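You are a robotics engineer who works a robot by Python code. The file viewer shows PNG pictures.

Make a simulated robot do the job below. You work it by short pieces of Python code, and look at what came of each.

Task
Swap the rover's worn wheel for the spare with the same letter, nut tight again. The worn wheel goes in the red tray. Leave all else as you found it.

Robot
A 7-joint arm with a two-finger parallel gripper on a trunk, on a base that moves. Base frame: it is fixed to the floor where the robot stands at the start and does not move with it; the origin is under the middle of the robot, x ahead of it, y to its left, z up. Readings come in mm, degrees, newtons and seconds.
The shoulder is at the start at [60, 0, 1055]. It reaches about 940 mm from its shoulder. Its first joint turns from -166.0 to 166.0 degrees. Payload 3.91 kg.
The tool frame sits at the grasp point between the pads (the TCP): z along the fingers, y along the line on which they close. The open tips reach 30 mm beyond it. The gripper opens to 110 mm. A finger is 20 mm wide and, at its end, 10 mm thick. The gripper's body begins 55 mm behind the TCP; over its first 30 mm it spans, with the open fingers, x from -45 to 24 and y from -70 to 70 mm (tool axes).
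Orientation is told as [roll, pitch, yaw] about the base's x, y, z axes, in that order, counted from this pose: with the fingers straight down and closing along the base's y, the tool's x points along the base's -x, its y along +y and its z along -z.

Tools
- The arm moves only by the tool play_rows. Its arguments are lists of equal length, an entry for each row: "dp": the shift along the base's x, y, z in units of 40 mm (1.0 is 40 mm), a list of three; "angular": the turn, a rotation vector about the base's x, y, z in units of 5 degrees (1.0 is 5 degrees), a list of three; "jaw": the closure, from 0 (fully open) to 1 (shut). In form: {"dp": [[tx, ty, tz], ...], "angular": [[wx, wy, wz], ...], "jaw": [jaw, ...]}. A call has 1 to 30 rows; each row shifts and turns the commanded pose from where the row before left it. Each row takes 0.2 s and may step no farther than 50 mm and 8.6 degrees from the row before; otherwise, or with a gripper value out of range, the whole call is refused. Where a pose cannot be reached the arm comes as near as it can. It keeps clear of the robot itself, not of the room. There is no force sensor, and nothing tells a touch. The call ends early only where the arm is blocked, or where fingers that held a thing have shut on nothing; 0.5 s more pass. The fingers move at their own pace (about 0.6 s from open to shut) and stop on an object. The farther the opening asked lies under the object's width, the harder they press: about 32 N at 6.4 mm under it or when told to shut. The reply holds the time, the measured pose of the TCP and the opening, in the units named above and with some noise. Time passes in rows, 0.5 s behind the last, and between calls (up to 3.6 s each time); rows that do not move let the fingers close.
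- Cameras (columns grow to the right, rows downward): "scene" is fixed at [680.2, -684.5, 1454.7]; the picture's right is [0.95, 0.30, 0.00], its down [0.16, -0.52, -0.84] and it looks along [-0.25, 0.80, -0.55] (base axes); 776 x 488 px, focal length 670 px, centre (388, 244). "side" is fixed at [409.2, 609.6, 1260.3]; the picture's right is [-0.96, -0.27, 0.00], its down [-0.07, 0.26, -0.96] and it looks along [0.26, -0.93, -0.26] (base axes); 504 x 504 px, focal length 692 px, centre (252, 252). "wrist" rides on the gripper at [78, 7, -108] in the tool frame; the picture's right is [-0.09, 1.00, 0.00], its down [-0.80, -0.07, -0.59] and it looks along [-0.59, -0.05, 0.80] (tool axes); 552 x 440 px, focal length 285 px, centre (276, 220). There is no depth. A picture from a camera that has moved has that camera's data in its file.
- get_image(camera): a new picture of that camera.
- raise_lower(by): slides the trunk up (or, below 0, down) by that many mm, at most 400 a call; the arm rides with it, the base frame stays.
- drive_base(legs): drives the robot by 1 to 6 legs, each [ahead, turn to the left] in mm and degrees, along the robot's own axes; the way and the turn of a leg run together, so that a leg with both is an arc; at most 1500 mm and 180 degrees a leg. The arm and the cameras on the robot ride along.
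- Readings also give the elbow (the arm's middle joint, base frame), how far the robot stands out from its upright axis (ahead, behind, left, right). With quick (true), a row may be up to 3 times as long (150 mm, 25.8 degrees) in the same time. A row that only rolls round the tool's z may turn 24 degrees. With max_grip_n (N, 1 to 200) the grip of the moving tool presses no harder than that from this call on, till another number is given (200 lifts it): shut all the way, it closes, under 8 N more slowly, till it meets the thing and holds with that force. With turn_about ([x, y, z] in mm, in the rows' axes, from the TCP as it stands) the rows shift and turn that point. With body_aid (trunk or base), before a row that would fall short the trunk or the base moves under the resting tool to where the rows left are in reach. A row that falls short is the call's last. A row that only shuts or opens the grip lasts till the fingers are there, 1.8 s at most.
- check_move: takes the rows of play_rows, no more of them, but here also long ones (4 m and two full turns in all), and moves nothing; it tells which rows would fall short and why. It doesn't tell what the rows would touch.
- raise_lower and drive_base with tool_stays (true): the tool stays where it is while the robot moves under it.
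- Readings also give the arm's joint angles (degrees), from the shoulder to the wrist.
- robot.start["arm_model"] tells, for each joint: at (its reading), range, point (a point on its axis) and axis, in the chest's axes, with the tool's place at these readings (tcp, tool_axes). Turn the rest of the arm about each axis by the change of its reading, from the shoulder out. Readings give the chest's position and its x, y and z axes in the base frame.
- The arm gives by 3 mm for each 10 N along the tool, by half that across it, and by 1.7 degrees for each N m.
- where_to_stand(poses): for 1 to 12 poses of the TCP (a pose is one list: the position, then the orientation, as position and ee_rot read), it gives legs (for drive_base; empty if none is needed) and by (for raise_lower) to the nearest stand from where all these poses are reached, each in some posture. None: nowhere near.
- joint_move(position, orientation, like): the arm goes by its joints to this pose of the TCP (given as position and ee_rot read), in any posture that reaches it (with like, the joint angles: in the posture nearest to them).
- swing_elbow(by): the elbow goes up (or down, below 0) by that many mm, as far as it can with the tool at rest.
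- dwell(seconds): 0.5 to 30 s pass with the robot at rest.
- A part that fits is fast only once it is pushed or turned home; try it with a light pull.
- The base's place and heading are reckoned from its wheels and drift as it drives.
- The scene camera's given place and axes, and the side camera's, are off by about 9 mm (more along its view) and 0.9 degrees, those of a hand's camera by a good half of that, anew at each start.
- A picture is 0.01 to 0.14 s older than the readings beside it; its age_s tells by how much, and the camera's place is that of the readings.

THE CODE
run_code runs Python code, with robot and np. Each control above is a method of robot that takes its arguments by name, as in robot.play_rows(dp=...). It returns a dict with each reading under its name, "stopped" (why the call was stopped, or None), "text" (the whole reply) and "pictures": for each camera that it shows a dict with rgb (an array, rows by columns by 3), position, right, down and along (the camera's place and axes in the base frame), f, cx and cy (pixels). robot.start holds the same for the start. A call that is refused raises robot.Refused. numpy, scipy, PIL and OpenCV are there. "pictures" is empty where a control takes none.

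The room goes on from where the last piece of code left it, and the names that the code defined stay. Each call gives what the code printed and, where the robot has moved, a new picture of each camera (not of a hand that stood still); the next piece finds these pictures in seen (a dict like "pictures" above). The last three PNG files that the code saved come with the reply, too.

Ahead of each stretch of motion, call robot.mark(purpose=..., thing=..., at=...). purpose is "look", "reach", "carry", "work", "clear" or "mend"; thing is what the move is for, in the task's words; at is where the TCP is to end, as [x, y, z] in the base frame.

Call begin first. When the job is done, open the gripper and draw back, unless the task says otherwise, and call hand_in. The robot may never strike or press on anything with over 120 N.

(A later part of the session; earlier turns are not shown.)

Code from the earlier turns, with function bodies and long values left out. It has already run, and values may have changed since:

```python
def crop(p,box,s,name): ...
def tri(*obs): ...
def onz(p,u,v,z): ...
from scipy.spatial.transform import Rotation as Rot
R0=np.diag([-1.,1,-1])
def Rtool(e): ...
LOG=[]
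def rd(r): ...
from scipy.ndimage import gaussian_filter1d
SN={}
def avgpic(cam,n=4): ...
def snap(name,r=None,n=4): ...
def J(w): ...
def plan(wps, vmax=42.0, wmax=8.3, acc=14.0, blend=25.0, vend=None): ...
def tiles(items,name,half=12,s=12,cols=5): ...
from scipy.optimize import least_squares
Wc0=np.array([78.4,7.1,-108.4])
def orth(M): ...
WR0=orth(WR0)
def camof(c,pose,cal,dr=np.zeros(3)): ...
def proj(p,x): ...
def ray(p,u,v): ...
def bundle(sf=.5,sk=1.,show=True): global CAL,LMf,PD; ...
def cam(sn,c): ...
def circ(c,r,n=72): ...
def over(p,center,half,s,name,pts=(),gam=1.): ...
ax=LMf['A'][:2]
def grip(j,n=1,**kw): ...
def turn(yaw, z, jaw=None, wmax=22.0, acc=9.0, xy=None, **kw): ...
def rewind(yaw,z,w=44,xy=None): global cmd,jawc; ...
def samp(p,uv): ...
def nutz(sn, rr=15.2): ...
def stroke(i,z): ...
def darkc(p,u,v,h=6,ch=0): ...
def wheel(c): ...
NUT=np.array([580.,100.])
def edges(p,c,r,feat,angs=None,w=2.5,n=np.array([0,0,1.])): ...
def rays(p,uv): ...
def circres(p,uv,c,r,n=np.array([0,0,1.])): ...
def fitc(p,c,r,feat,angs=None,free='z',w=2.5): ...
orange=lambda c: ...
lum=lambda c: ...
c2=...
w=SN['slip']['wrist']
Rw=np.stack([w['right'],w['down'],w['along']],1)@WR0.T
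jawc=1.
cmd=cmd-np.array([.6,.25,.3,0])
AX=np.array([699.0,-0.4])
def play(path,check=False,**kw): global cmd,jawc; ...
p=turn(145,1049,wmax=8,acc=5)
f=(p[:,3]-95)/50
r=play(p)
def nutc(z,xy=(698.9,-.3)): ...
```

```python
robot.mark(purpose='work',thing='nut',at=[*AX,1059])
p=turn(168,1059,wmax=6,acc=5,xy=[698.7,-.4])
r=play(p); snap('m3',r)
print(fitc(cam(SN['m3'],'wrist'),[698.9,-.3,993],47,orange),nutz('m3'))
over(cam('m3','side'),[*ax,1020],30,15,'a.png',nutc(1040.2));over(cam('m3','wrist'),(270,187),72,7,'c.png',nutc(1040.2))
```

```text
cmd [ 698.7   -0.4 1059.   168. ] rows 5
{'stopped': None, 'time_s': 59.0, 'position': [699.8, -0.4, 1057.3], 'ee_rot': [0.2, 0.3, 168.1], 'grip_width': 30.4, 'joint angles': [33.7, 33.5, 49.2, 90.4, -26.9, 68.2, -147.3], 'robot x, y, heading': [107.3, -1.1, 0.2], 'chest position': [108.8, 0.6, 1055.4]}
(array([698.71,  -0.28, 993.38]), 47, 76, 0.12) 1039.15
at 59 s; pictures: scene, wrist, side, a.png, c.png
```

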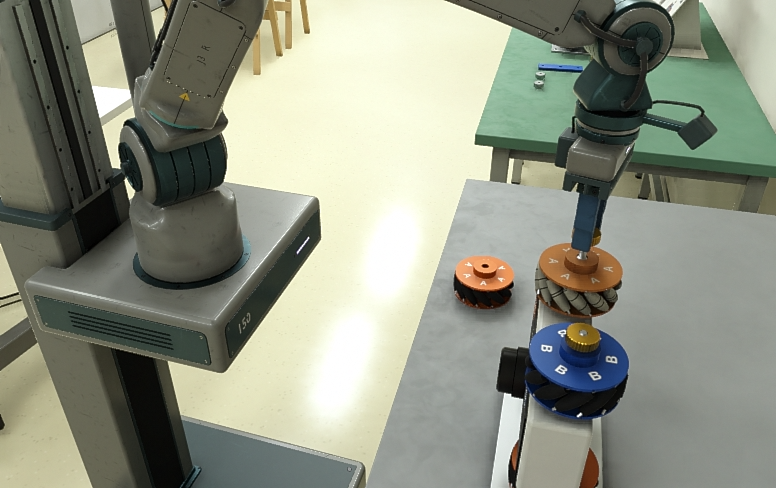

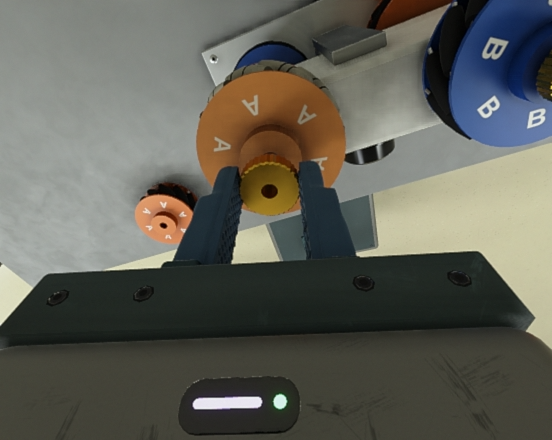

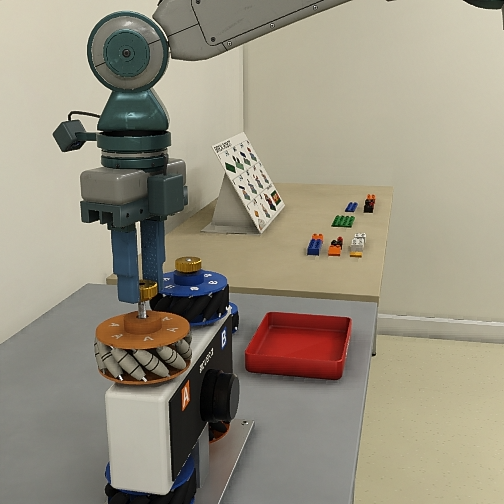

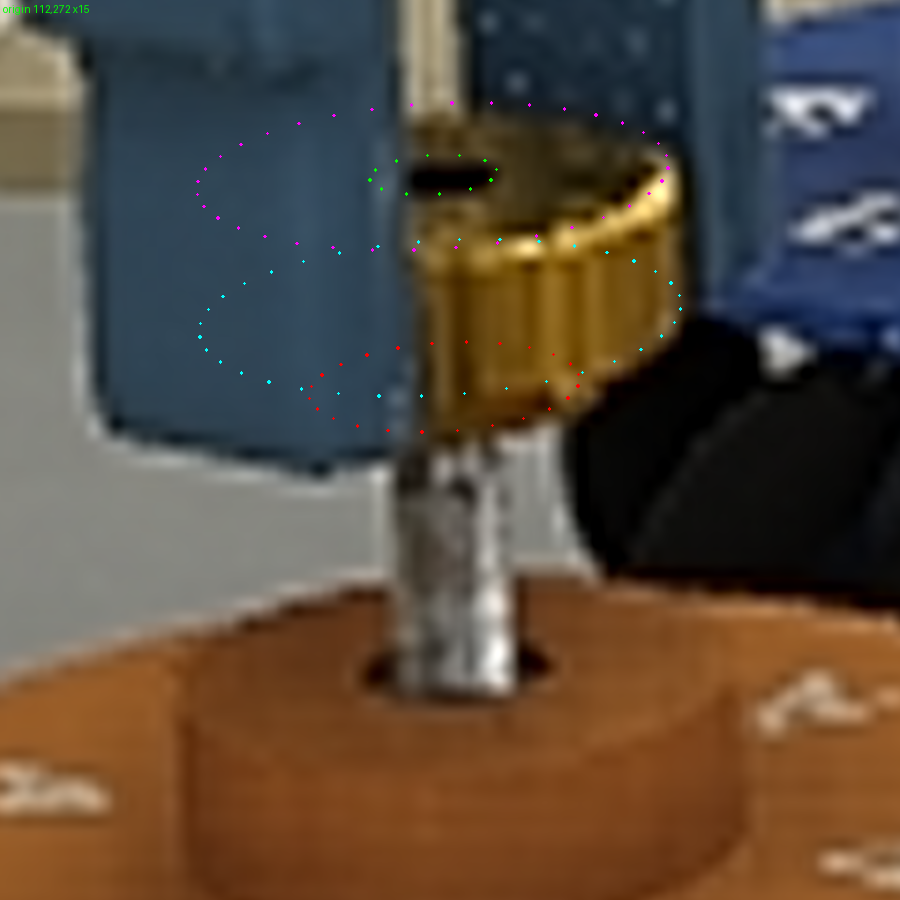

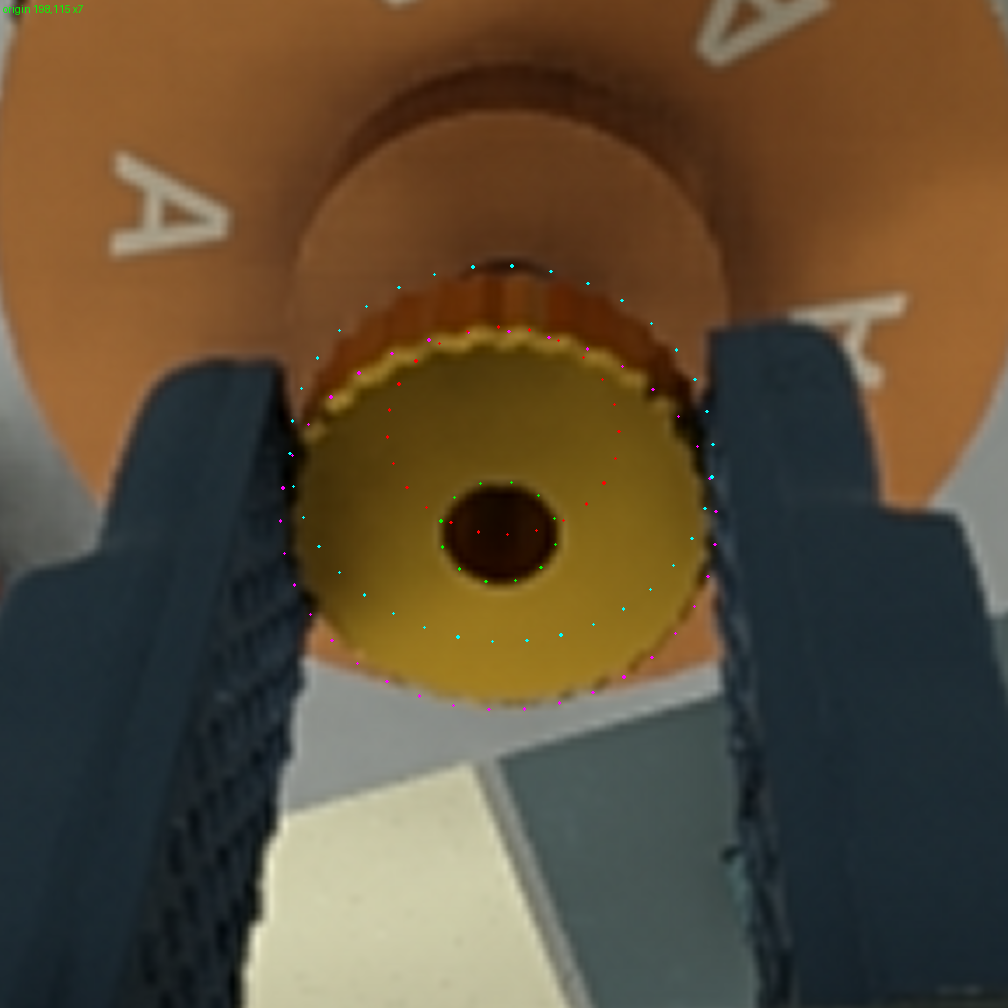

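```python
p=plan([[698.7,-.4,1074,168,1],[640,50,1064,136,1],[582,98,970,100,1],[*NUT,860,90,1],[*NUT,794.4,90,1]],acc=7,vend=6,blend=14)
print(p[:5].round(1)); print(play(p,check=True))
robot.mark(purpose='carry',thing='nut',at=[*NUT,794.4])
r=play(p); snap('nutdown',r)
def tips(sn,w):
    c=SN[sn]['cmd'];Rt=Rtool([0,0,c[3]]); return np.array([c[:3]+Rt@np.array([x,s_*(w/2+d),30]) for x in (-10,10) for s_ in (-1,1) for d in (0,10)])
over(cam('nutdown','scene'),[*NUT,775],30,15,'a.png',nutc(775.7,NUT)+[tips('nutdown',30.4)]);over(cam('nutdown','wrist'),(270,187),72,7,'b.png',nutc(775.7,NUT));over(cam('nutdown','side'),[*ax,1010],30,15,'c.png',[circ([698.9,-.3,1020.5],4,12),circ([698.9,-.3,1005],6,16)])
```

```text
[[ 698.7   -0.4 1059.   168.     1. ]
 [ 698.6   -0.4 1063.3  168.     1. ]
 [ 696.6    1.4 1072.7  166.9    1. ]
 [ 690.1    7.  1072.5  163.3    1. ]
 [ 681.1   14.7 1071.   158.4    1. ]]
every row is in reach
cmd [580.  100.  794.4  90. ] rows 19
{'stopped': None, 'time_s': 63.0, 'position': [580.2, 102.2, 792.7], 'ee_rot': [0.2, 0.1, 90.1], 'grip_width': 30.4, 'joint angles': [1.4, 42.5, 17.9, 120.4, -33.6, 22.4, -46.3], 'robot x, y, heading': [107.3, -1.1, 0.2], 'chest position': [108.7, 1.3, 1056.2]}
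at 63 s; pictures: scene, wrist, side, a.png, b.png, c.png
```

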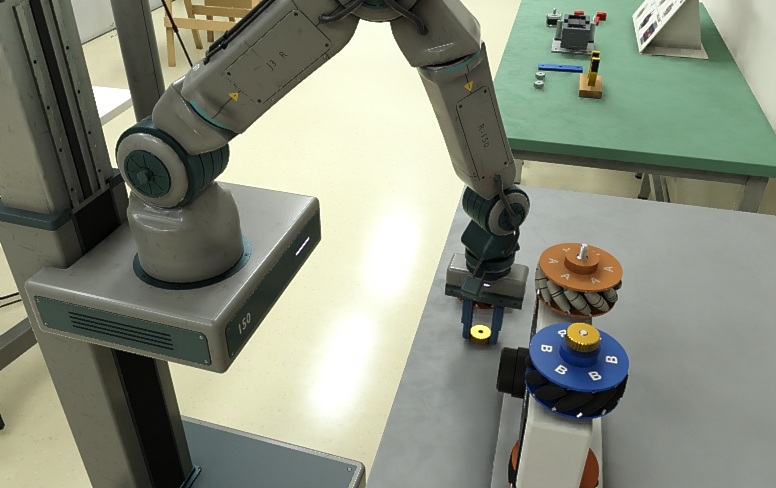

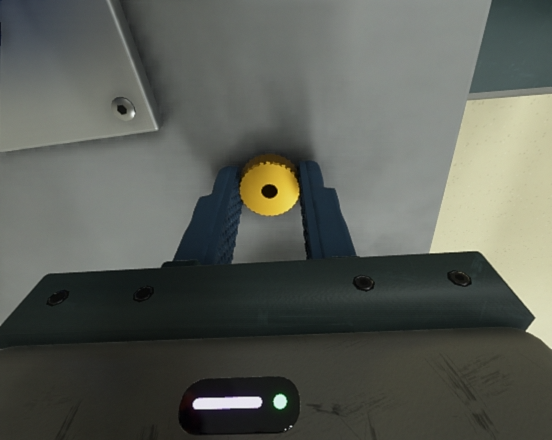

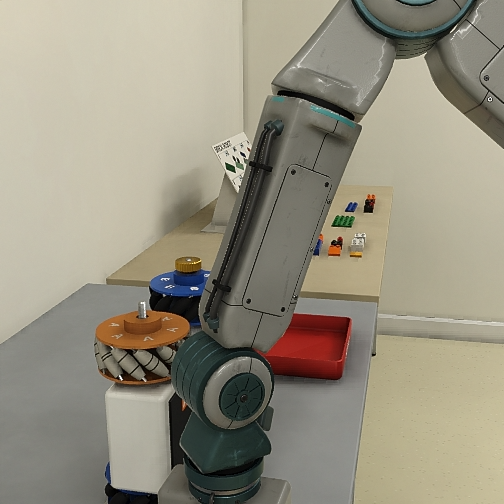

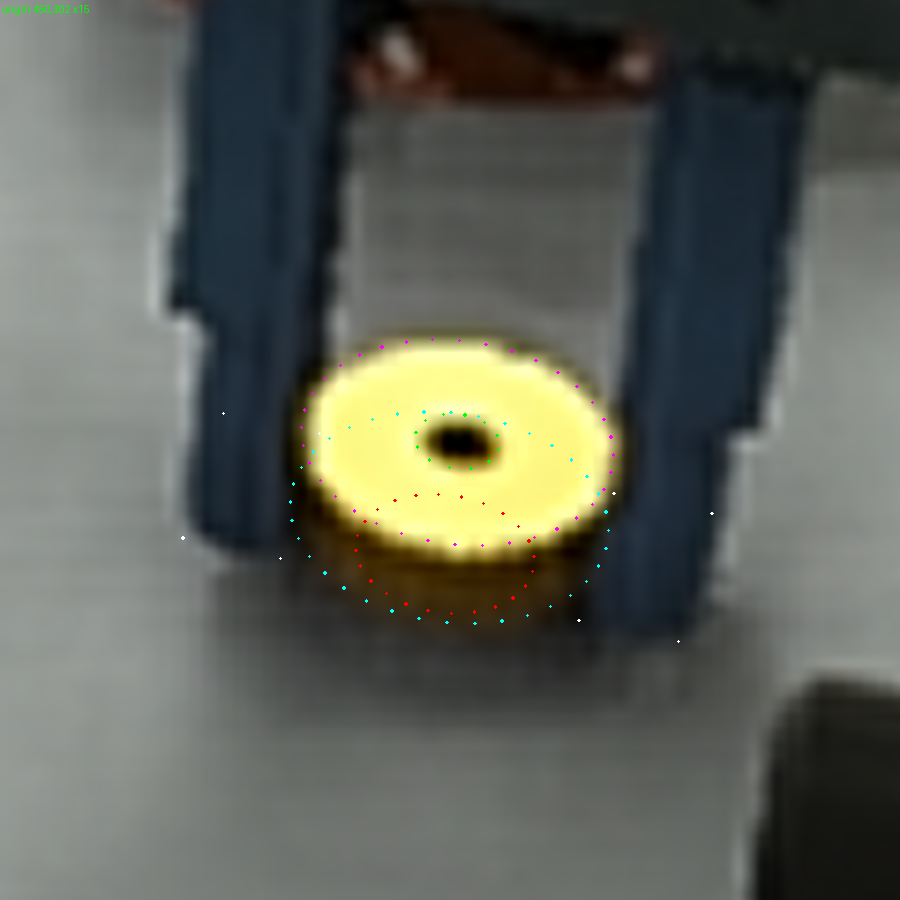

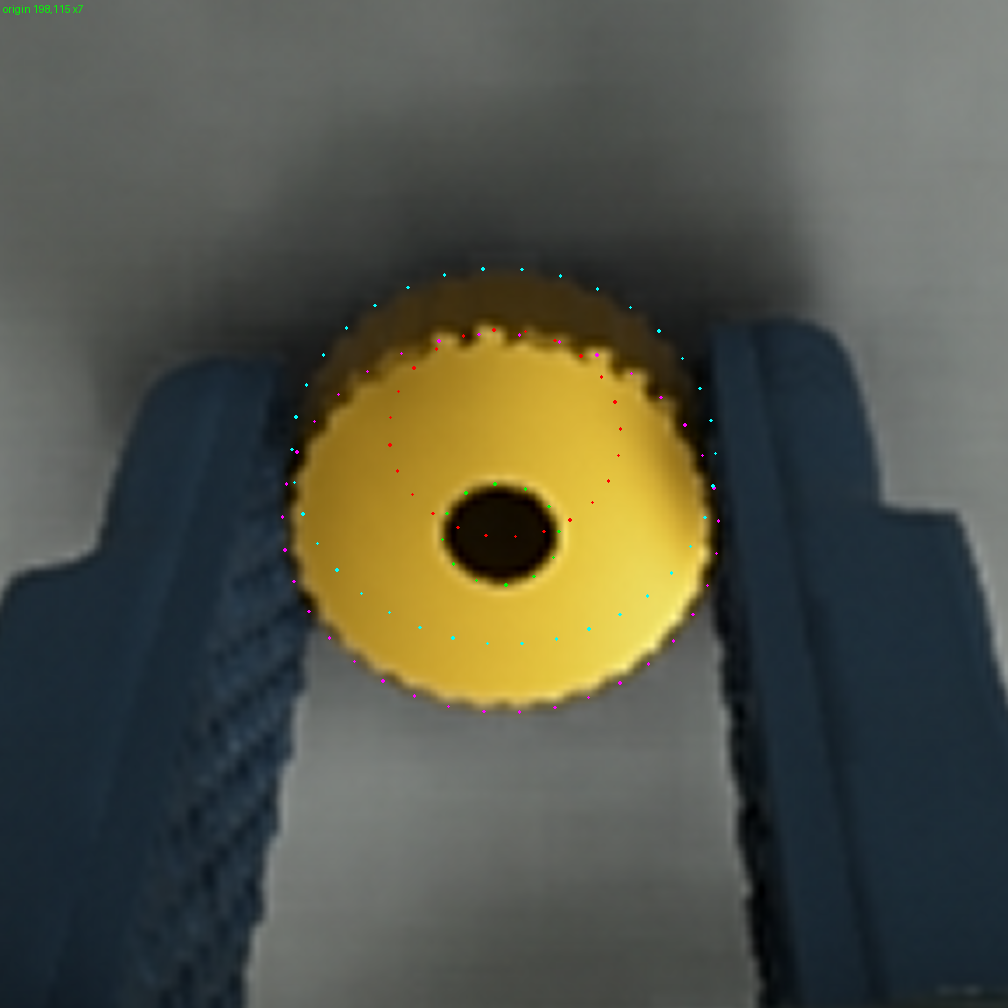

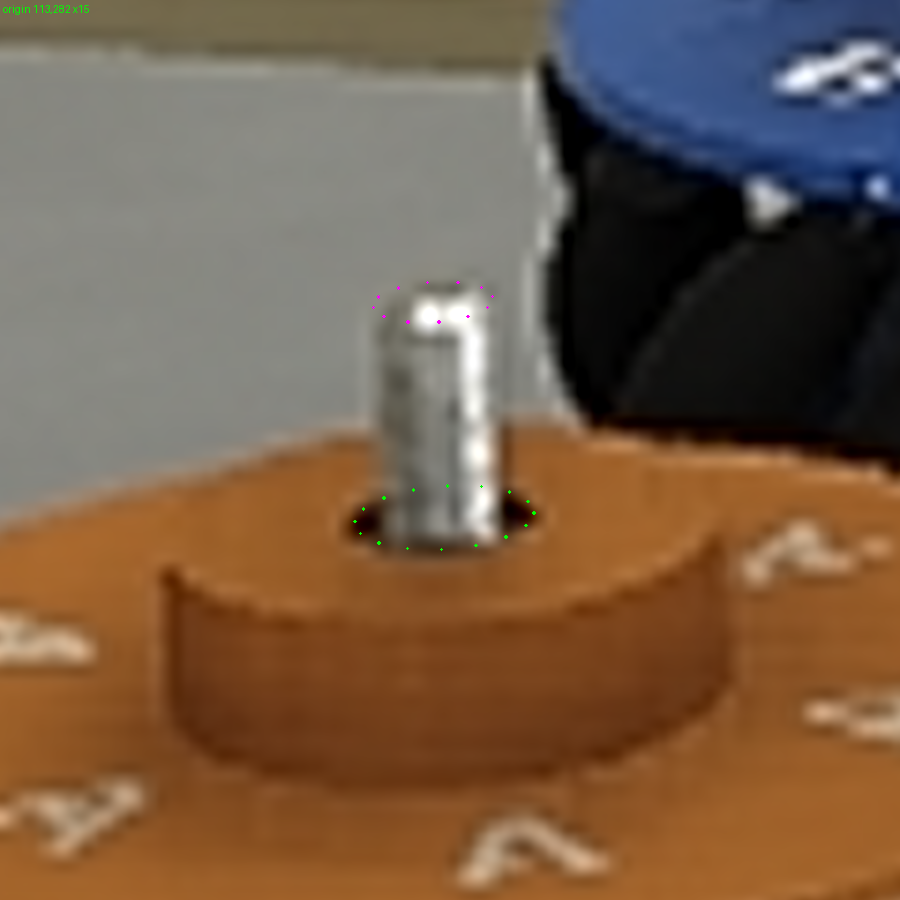

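```python
pw=cam('nutdown','wrist')
u,v=darkc(pw,122,110,5);print(u,v)
for z in (766,768,770,772): print(z,onz(pw,u,v,z).round(1))
p1=cam('n1','wrist');print(tri((pw,u,v),(p1,260.5,3.2)))
print(onz(cam('n0open','wrist'),469.3,43.7,770.4),onz(cam('n0open','wrist'),221.4,33.9,770.4))
over(pw,(135,110),35,14,'a.png'); over(p1,(260,15),20,14,'b.png')
for z in (759,761,763):
    print(z,[onz(pw,*q,z).round(1) for q in ((490.5,2),(432,248))],[onz(cam('hover','scene'),*q,z).round(1) for q in ((466,183),(366.5,486))])
```

```text
121.99948862324182 109.5595286535945
766 [643.4  57.8 766. ]
768 [642.3  57.4 768. ]
770 [641.2  56.9 770. ]
772 [640.1  56.4 772. ]
(array([640.9,  56.3, 770.9]), [0.4, 0.4])
[ 762.0604032  -213.19679691  770.4       ] [745.23946433  61.78748445 770.4       ]
759 [array([487.4,  31.3, 759. ]), array([479. , 160.7, 759. ])] [array([458. , 584.3, 759. ]), array([ 499.9, -198.7,  759. ])]
761 [array([488.5,  31.3, 761. ]), array([480.3, 158.8, 761. ])] [array([458.6, 580.7, 761. ]), array([ 500.4, -200.1,  761. ])]
763 [array([489.7,  31.2, 763. ]), array([481.6, 156.9, 763. ])] [array([459.3, 577. , 763. ]), array([ 500.9, -201.5,  763. ])]
at 63 s; pictures: a.png, b.png
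```

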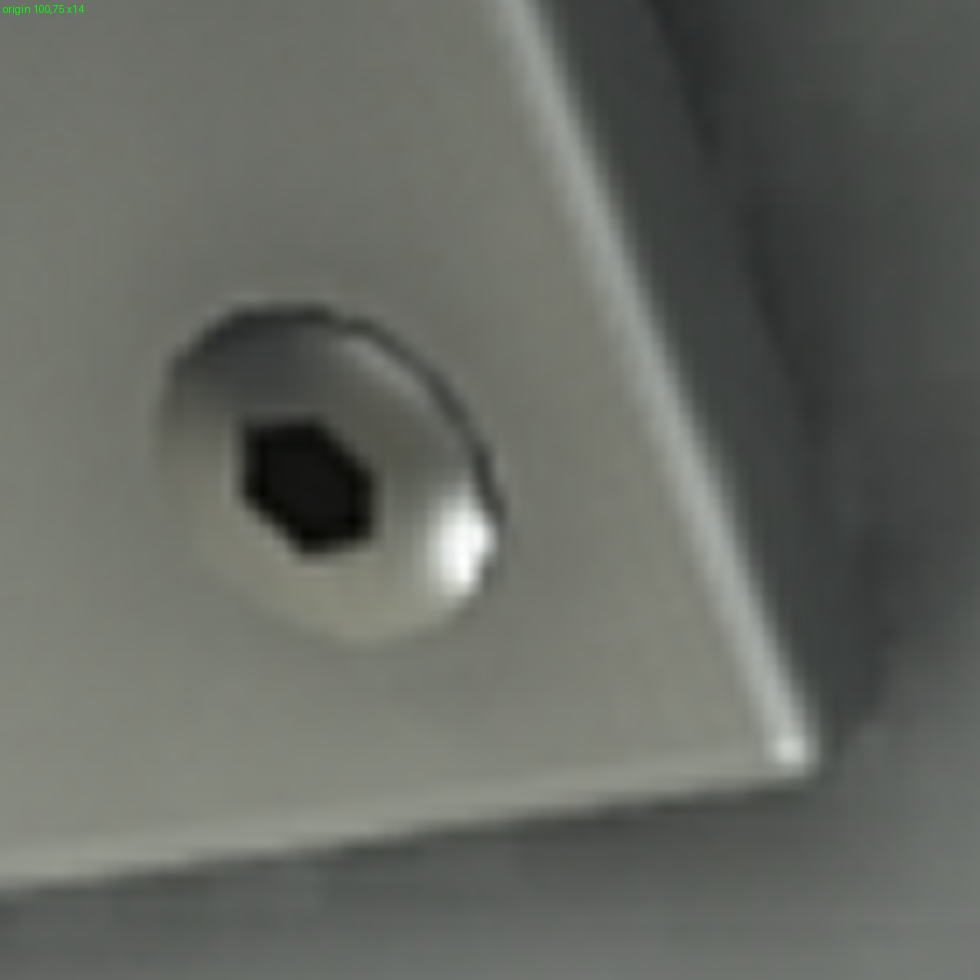

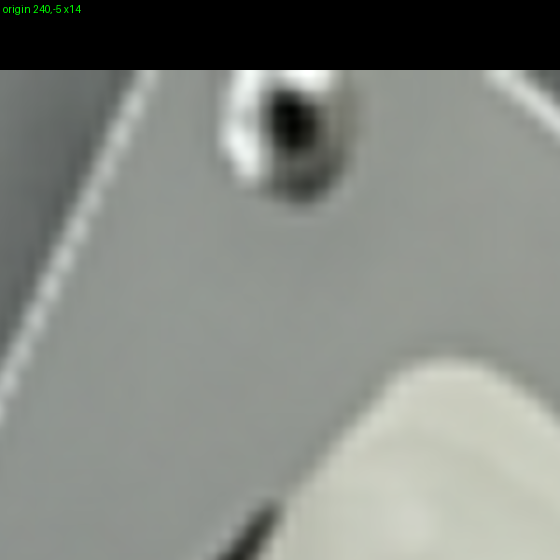

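```python
robot.mark(purpose='clear',thing='nut',at=[*NUT,794.4])
r=grip(J(52)); snap('nutrel',r)
print(darkc(cam('nutdown','wrist'),269.5,191.3,11),darkc(cam('nutrel','wrist'),269.5,191.3,11))
p=plan([[*NUT,900,90,J(52)],[588,93,1020,90,J(52)],[640,50,1072,90,J(52)],[*AX,1074,90,J(52)],[*AX,1025.3,90,J(52)]],acc=12,vend=7,blend=20)
print(p.round(0)[-9:]);print(play(p,check=True))
robot.mark(purpose='reach',thing='worn wheel',at=[*AX,1025.3])
r=play(p); snap('w0',r)
print(fitc(cam(SN['w0'],'wrist'),[698.9,-.3,993],47,orange))
WH=wheel([698.9,-.3,1005])
over(cam('w0','side'),[*ax,1000],50,10,'a.png',WH+[tips('w0',52)]);over(cam('w0','wrist'),(270,170),100,5,'b.png',WH)
```

```text
cmd [580.  100.  794.4  90. ] rows 1
{'stopped': None, 'time_s': 63.6, 'position': [580.5, 102.0, 792.6], 'ee_rot': [0.2, 0.1, 90.1], 'grip_width': 52.4, 'joint angles': [1.4, 42.5, 17.9, 120.4, -33.6, 22.3, -46.4], 'robot x, y, heading': [107.3, -1.1, 0.2], 'chest position': [108.7, 1.4, 1056.2]}
(269.42727998066204, 191.2747136109107) (269.80033731392973, 191.68470960337135)
[[ 588.   93. 1013.   90.    1.]
 [ 610.   75. 1042.   90.    1.]
 [ 636.   54. 1067.   90.    1.]
 [ 664.   30. 1073.   90.    1.]
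 [ 688.    9. 1073.   90.    1.]
 [ 699.   -0. 1058.   90.    1.]
 [ 699.   -0. 1040.   90.    1.]
 [ 699.   -0. 1030.   90.    1.]
 [ 699.   -0. 1025.   90.    1.]]
every row is in reach
cmd [ 699.    -0.4 1025.3   90. ] rows 15
{'stopped': None, 'time_s': 66.9, 'position': [697.9, -0.8, 1024.9], 'ee_rot': [0.4, 0.3, 90.2], 'grip_width': 52.4, 'joint angles': [22.0, 30.8, 30.7, 92.3, -17.5, 62.0, -76.5], 'robot x, y, heading': [107.3, -1.1, 0.2], 'chest position': [108.7, 1.3, 1056.2]}
(array([699.29,   0.31, 991.62]), 47, 71, 0.14)
at 67 s; pictures: scene, wrist, side, a.png, b.png
```

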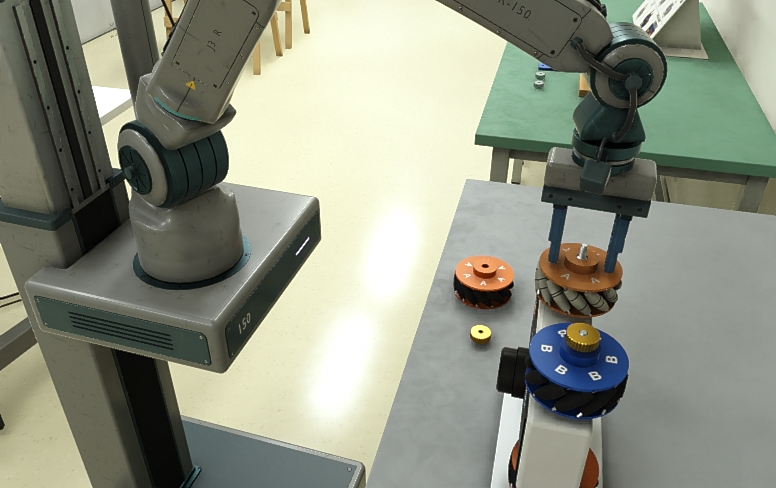

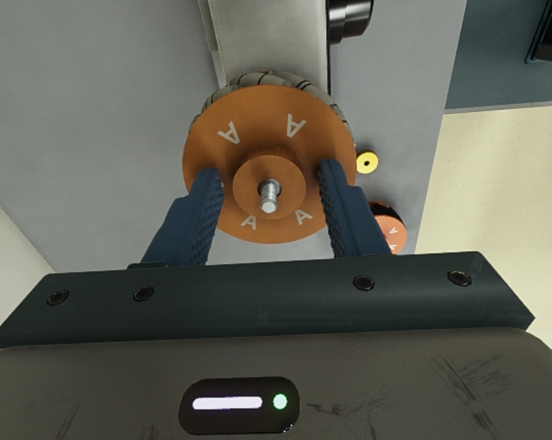

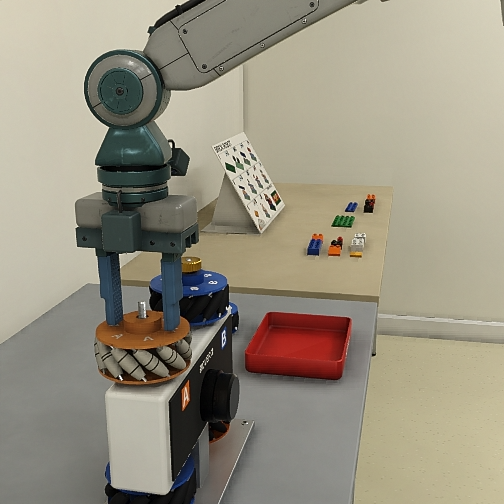

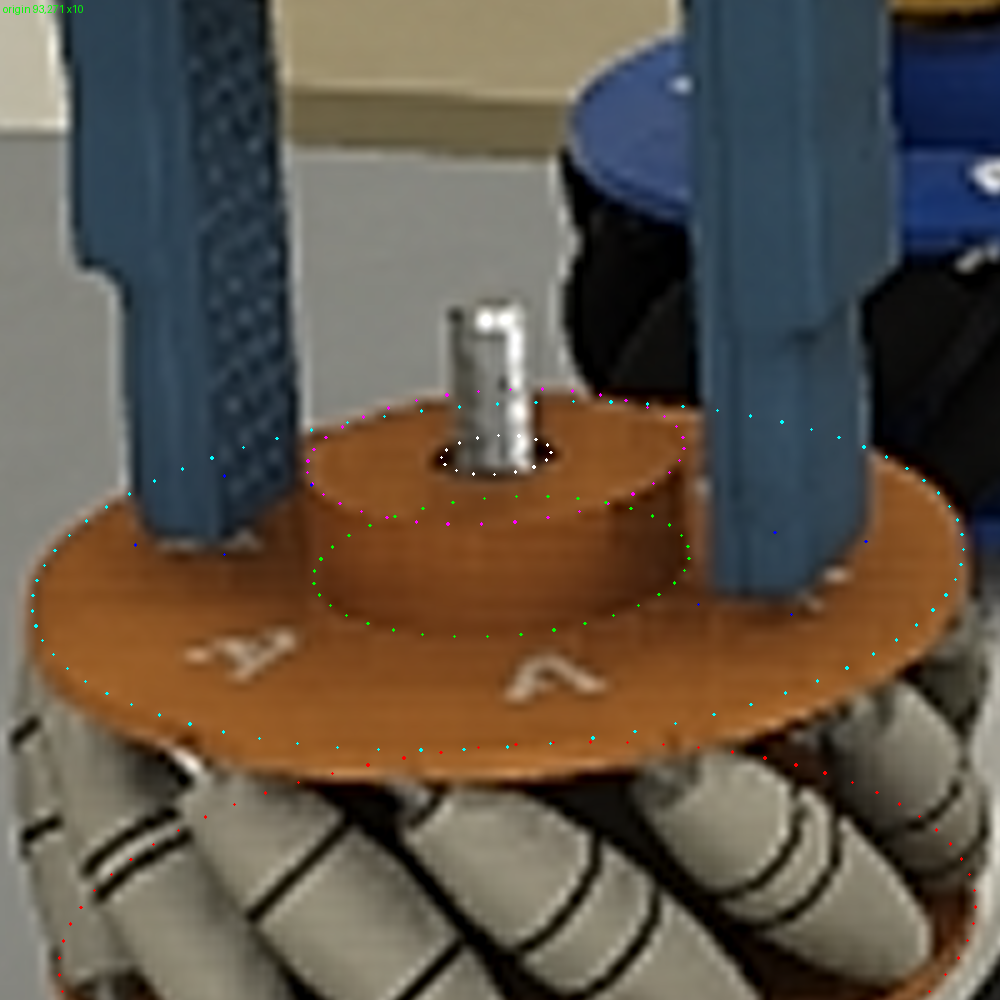

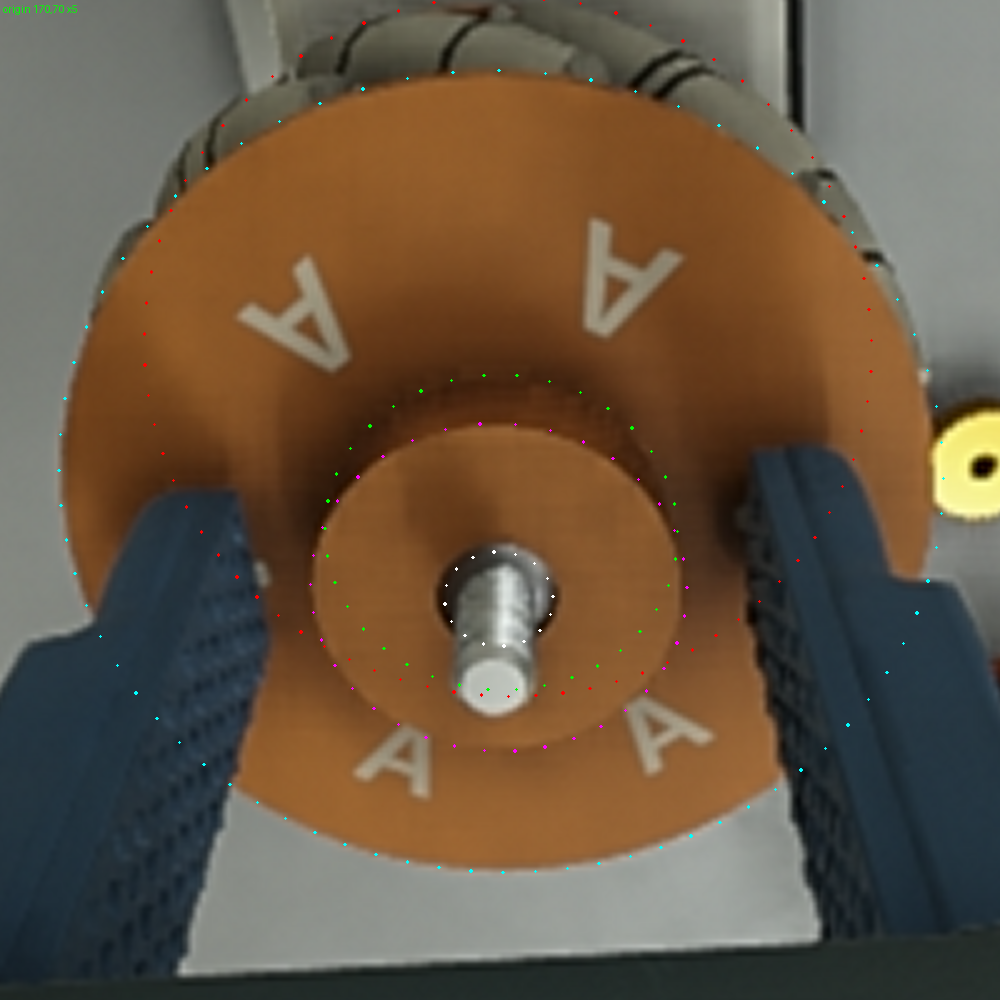

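```python
def play(path,check=False,tilt=(0,0),**kw):
    global cmd,jawc
    path=np.array(path,float); r=None; n=len(path)-1
    for i in range(0,n,30):
        seg=path[i:i+31]; d=np.diff(seg,axis=0); mv=(np.abs(d[:,:4]).sum(1)>1e-9); tot=max(1,(np.abs(np.diff(path,axis=0)[:,:4]).sum(1)>1e-9).sum())
        a=dict(dp=(d[:,:3]/40).tolist(),angular=[[float(m*tilt[0]/5/tot),float(m*tilt[1]/5/tot),float(x)/5] for x,m in zip(d[:,3],mv)],jaw=np.clip(seg[1:,4],0,1).tolist())
        if check: return robot.check_move(**a)['text']
        r=robot.play_rows(**a,**kw)
        cmd=seg[-1,:4].copy(); jawc=float(seg[-1,4])
        if r['stopped']:
            y=r['ee_rot'][2]; y+=360*round((seg[len(seg)//2,3]-y)/360); cmd=np.r_[r['position'],y]; print('STOPPED',r['text']); break
        LOG.append((cmd.copy(),{k:v for k,v in r.items() if k!='pictures'}))
    print('cmd',cmd.round(2),'rows',len(path)-1); rd(r); return r
r=play([[*cmd,jawc],[699.3,-.1,1025,90,J(44)],[699.3,-.1,1025,90,1.]],tilt=(.23,-.16)); snap('w1',r)
robot.mark(purpose='carry',thing='worn wheel',at=[*AX,1035])
r=play(plan([[699.1,-.3,1035,90,1]],vmax=4,acc=4)); snap('w2',r)
print(fitc(cam(SN['w1'],'wrist'),[698.9,-.3,993],47,orange),fitc(cam(SN['w2'],'wrist'),[698.9,-.3,1003],47,orange))
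WH=wheel([698.9,-.3,1014])
over(cam('w2','side'),[*ax,985],60,8,'a.png',WH+[tips('w2',37)]);over(cam('w2','wrist'),(270,170),100,5,'b.png',WH)
```

```text
cmd [ 699.3   -0.1 1025.    90. ] rows 2
{'stopped': None, 'time_s': 67.7, 'position': [698.3, -0.6, 1024.6], 'ee_rot': [0.0, 0.1, 90.1], 'grip_width': 36.1, 'joint angles': [22.1, 30.8, 30.7, 92.5, -17.4, 61.6, -76.6], 'robot x, y, heading': [107.3, -1.1, 0.2], 'chest position': [108.7, 1.2, 1056.2]}
cmd [ 699.1   -0.3 1035.    90. ] rows 4
{'stopped': None, 'time_s': 68.8, 'position': [700.2, -0.0, 1033.2], 'ee_rot': [0.1, 0.1, 90.1], 'grip_width': 36.1, 'joint angles': [22.2, 30.2, 30.9, 91.9, -17.0, 62.7, -76.8], 'robot x, y, heading': [107.3, -1.1, 0.2], 'chest position': [108.8, 1.3, 1056.2]}
(array([699.25,   0.55, 991.47]), 47, 68, 0.1) (array([ 699.01,    0.28, 1001.51]), 47, 68, 0.09)
at 69 s; pictures: scene, wrist, side, a.png, b.png
```

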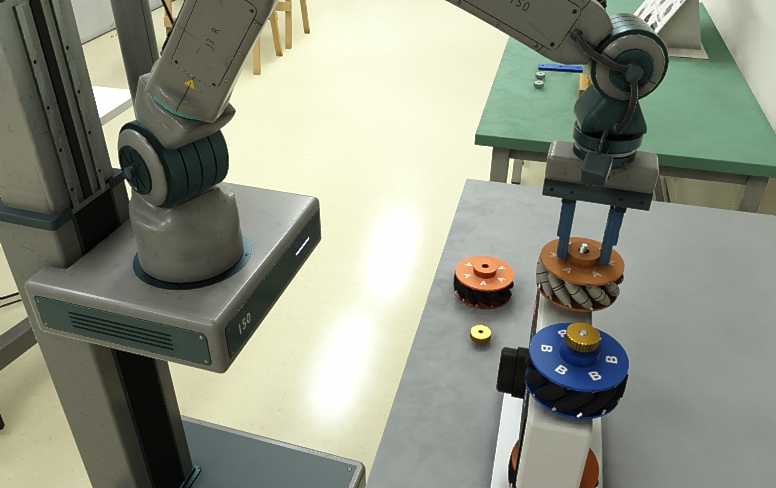

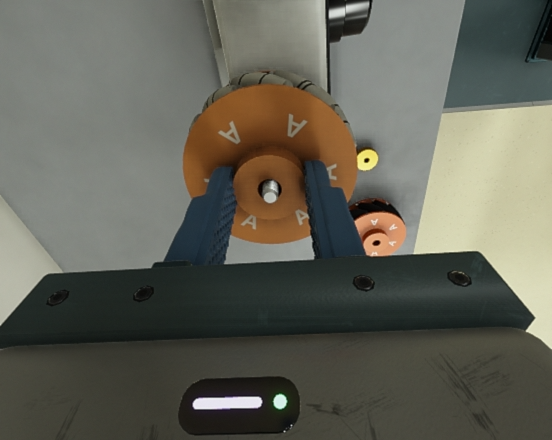

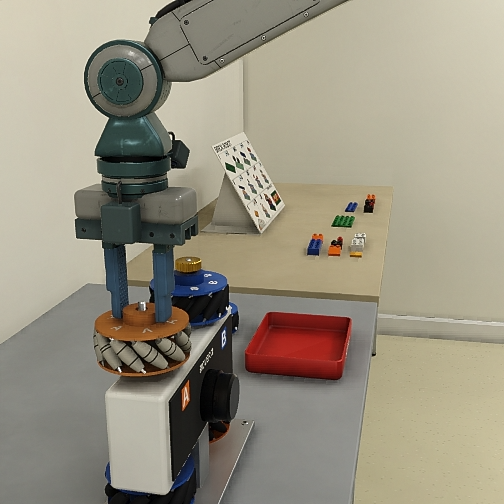

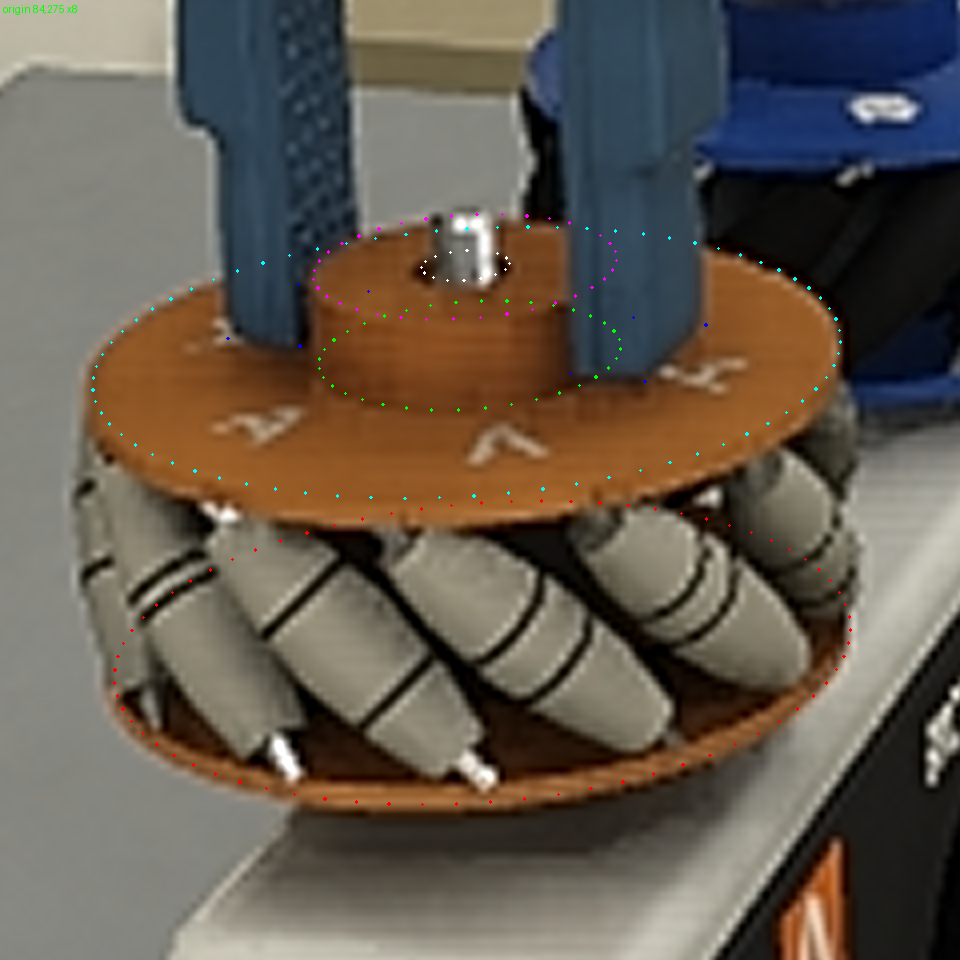

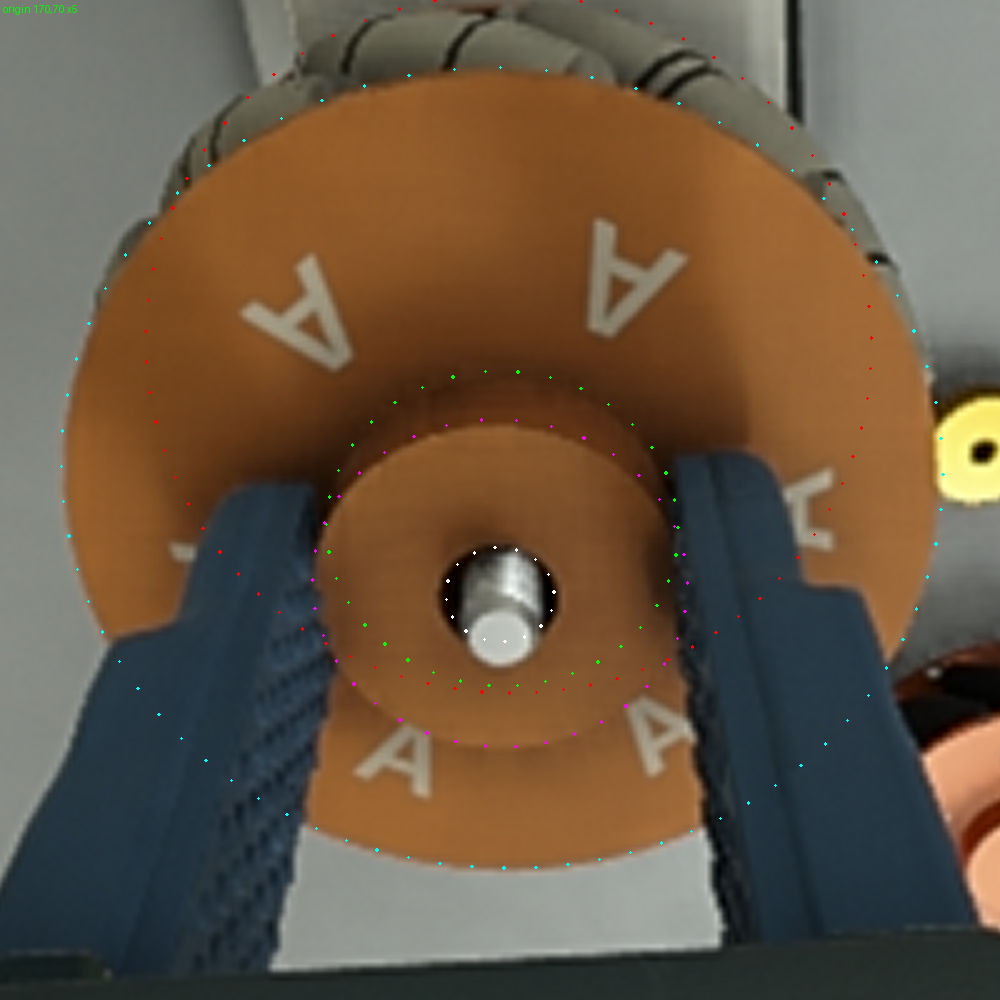

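```python
robot.mark(purpose='carry',thing='worn wheel',at=[*AX,1110])
r=play(plan([[698.9,-.4,1110,90,1]],vmax=9,acc=4)); snap('w3',r)
print(fitc(cam(SN['w3'],'wrist'),[698.9,-.3,1077],47,orange))
over(cam('w3','side'),[*ax,1005],80,6,'a.png',wheel([698.9,-.3,1088.5]))
pd_=cam('drive','side'); pw=cam('drive','wrist')
print(tri((pd_,341.5,362),(pw,190,178.5)),tri((pd_,244.5,353),(pw,213,239)),tri((pd_,352.5,316.5),(pw,91,190)))
rim=np.array([onz(pd_,*c,761+36) for c in [(244.5,353),(341.5,362),(352.5,316.5),(267.5,311.5)]]); print(rim.round(0),rim.mean(0))
over(pw,(155,215),75,6,'b.png',[rim,circ([*rim.mean(0)[:2],765],50)])
over(cam('w3','scene'),[*ax,995],60,8,'c.png')
```

```text
cmd [ 698.9   -0.4 1110.    90. ] rows 11
{'stopped': None, 'time_s': 71.5, 'position': [698.7, 0.7, 1109.8], 'ee_rot': [-0.1, 0.1, 90.3], 'grip_width': 36.1, 'joint angles': [23.7, 26.7, 33.9, 84.6, -15.3, 73.3, -78.3], 'robot x, y, heading': [107.3, -1.1, 0.2], 'chest position': [108.7, 1.3, 1056.4]}
(array([ 698.78,    0.13, 1076.48]), 47, 67, 0.1)
(array([ 550.5, -393.9,  796.4]), [0.5, 0.5]) (array([ 703.6, -382.7,  796.6]), [2.6, 2.6]) (array([ 560. , -589.8,  798.2]), [0.0, 0.0])
[[ 706. -386.  797.]
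 [ 550. -392.  797.]
 [ 560. -593.  797.]
 [ 718. -578.  797.]] [ 633.67169147 -487.17954749  797.        ]
at 71 s; pictures: scene, wrist, side, a.png, b.png, c.png
```

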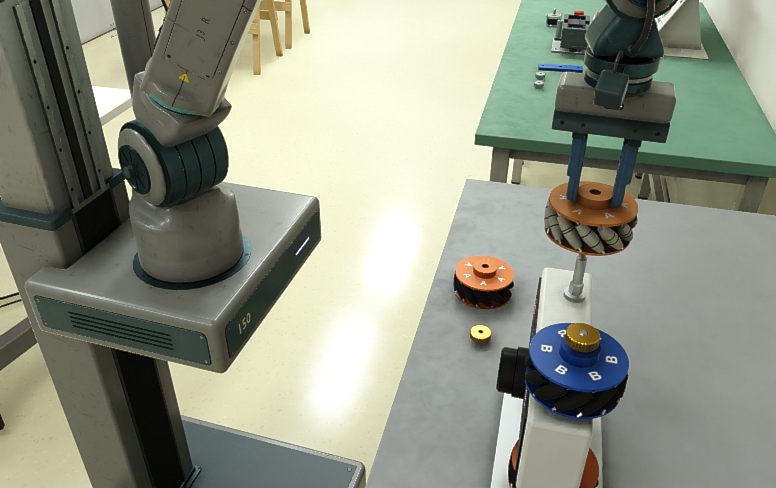

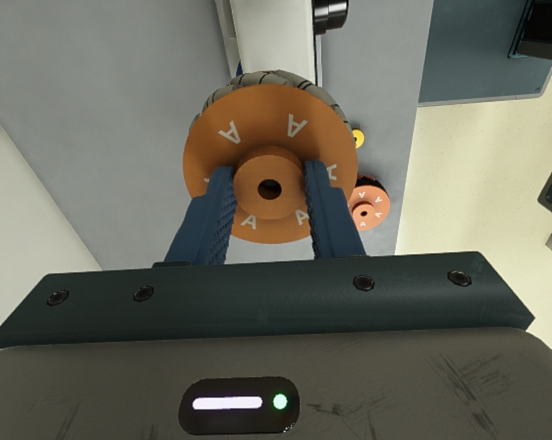

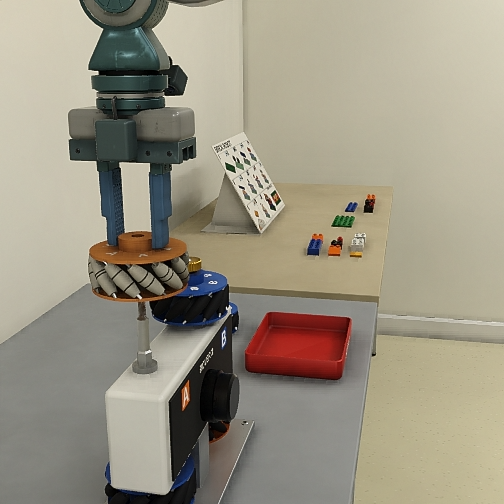

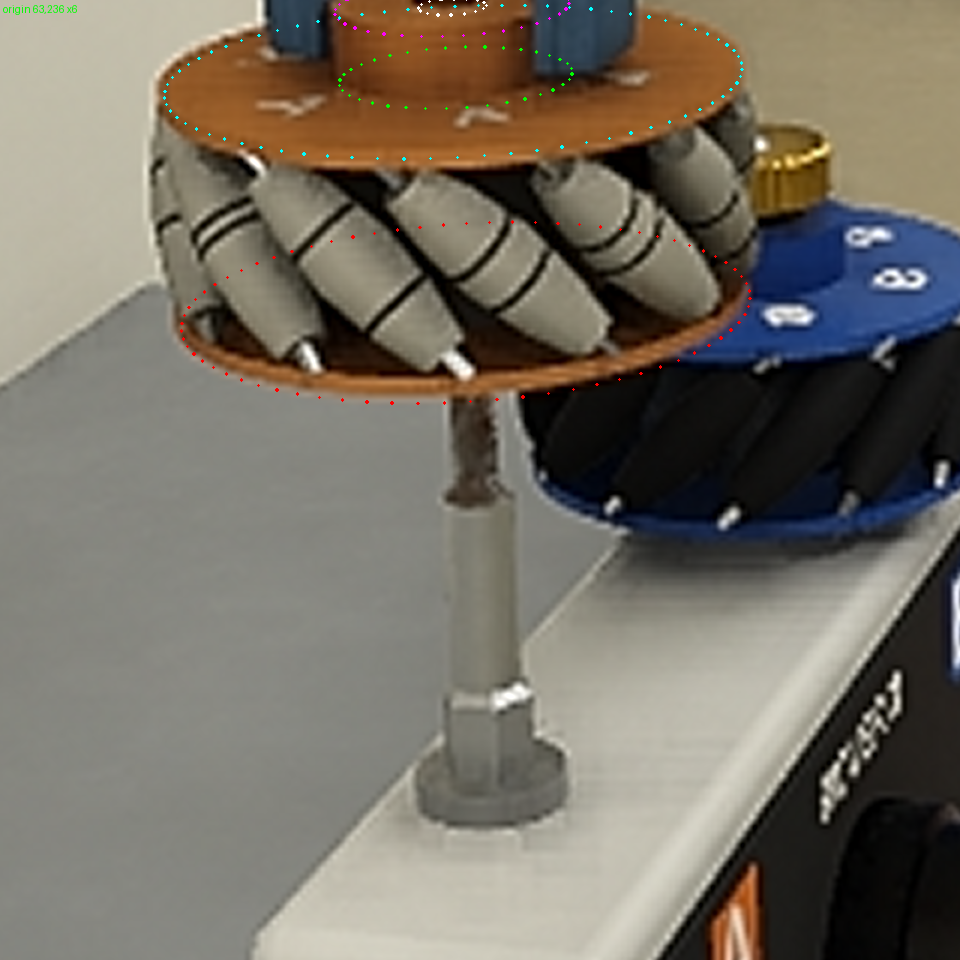

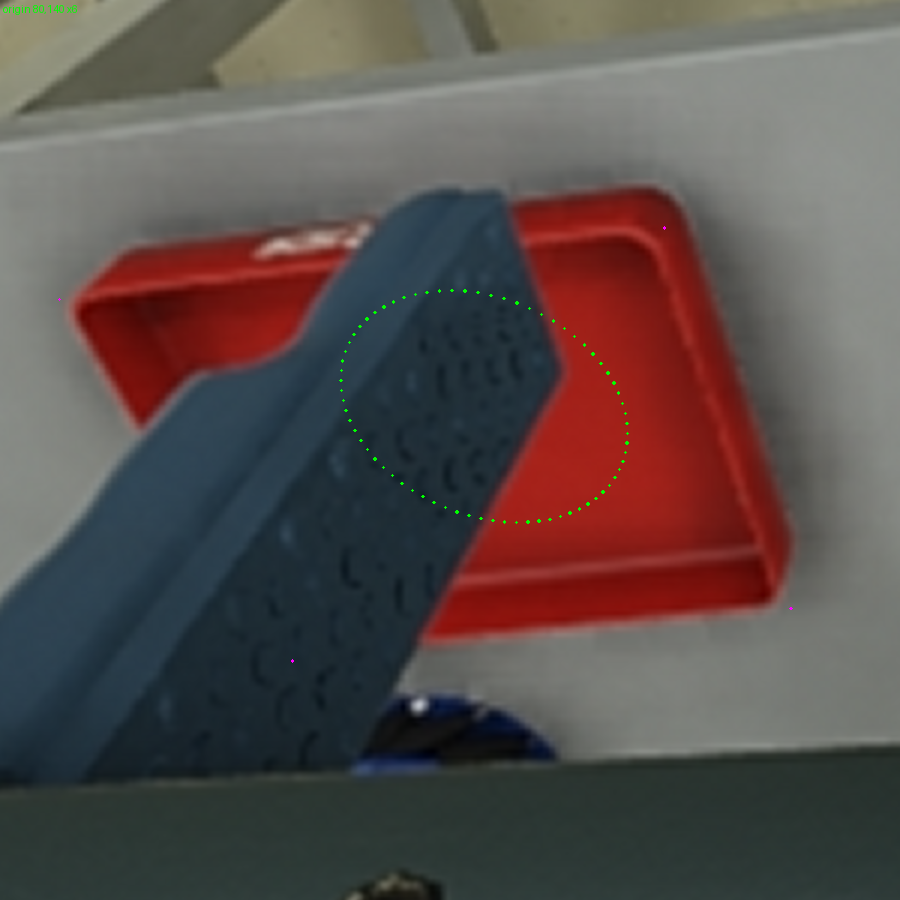

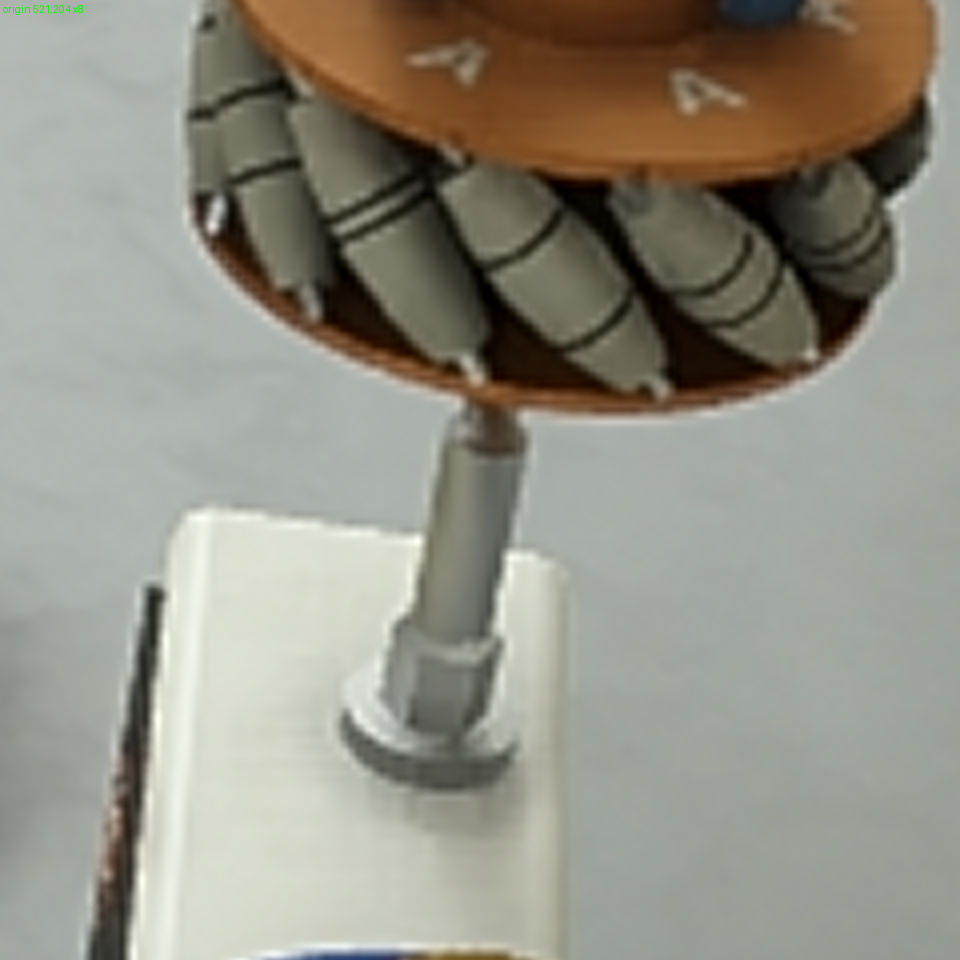

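```python
TR=np.array([632.,-486.])
p=plan([[660,-150,1124,72,1],[640,-340,1095,52,1],[*TR,950,35,1],[*TR,835.8,35,1]],acc=10,vend=5,blend=50)
print(p.round(0));print(play(p,check=True))
robot.mark(purpose='carry',thing='worn wheel',at=[*TR,835.8])
r=play(p); snap('t0',r)
print(fitc(cam(SN['t0'],'wrist'),[*TR,803],47,lambda c:c[...,1]))
over(cam('t0','side'),[*TR,800],70,7,'a.png',wheel([*TR,816]))
over(cam('t0','side'),[*ax,985],45,11,'b.png')
over(cam('t0','scene'),[*ax,985],40,12,'c.png')
```

```text
[[ 699.   -0. 1110.   90.    1.]
 [ 697.   -6. 1111.   89.    1.]
 [ 693.  -21. 1112.   87.    1.]
 [ 687.  -46. 1114.   85.    1.]
 [ 678.  -80. 1117.   80.    1.]
 [ 668. -120. 1121.   76.    1.]
 [ 660. -161. 1121.   71.    1.]
 [ 655. -202. 1116.   67.    1.]
 [ 650. -243. 1110.   62.    1.]
 [ 646. -284. 1104.   58.    1.]
 [ 642. -324. 1095.   54.    1.]
 [ 639. -360. 1074.   50.    1.]
 [ 637. -390. 1046.   46.    1.]
 [ 636. -419. 1016.   43.    1.]
 [ 634. -449.  987.   39.    1.]
 [ 633. -473.  959.   37.    1.]
 [ 632. -484.  928.   35.    1.]
 [ 632. -486.  901.   35.    1.]
 [ 632. -486.  878.   35.    1.]
 [ 632. -486.  860.   35.    1.]
 [ 632. -486.  847.   35.    1.]
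 [ 632. -486.  839.   35.    1.]
 [ 632. -486.  836.   35.    1.]]
every row is in reach
cmd [ 632.  -486.   835.8   35. ] rows 22
{'stopped': None, 'time_s': 76.2, 'position': [633.0, -485.8, 835.7], 'ee_rot': [-0.1, 0.1, 35.2], 'grip_width': 36.0, 'joint angles': [51.8, 63.4, 11.6, 59.2, -12.4, 58.4, -75.0], 'robot x, y, heading': [107.3, -1.1, 0.2], 'chest position': [107.8, -1.1, 1057.0]}
(array([ 632.55, -485.59,  802.69]), 47, 68, 0.06)
at 76 s; pictures: scene, wrist, side, a.png, b.png, c.png
```

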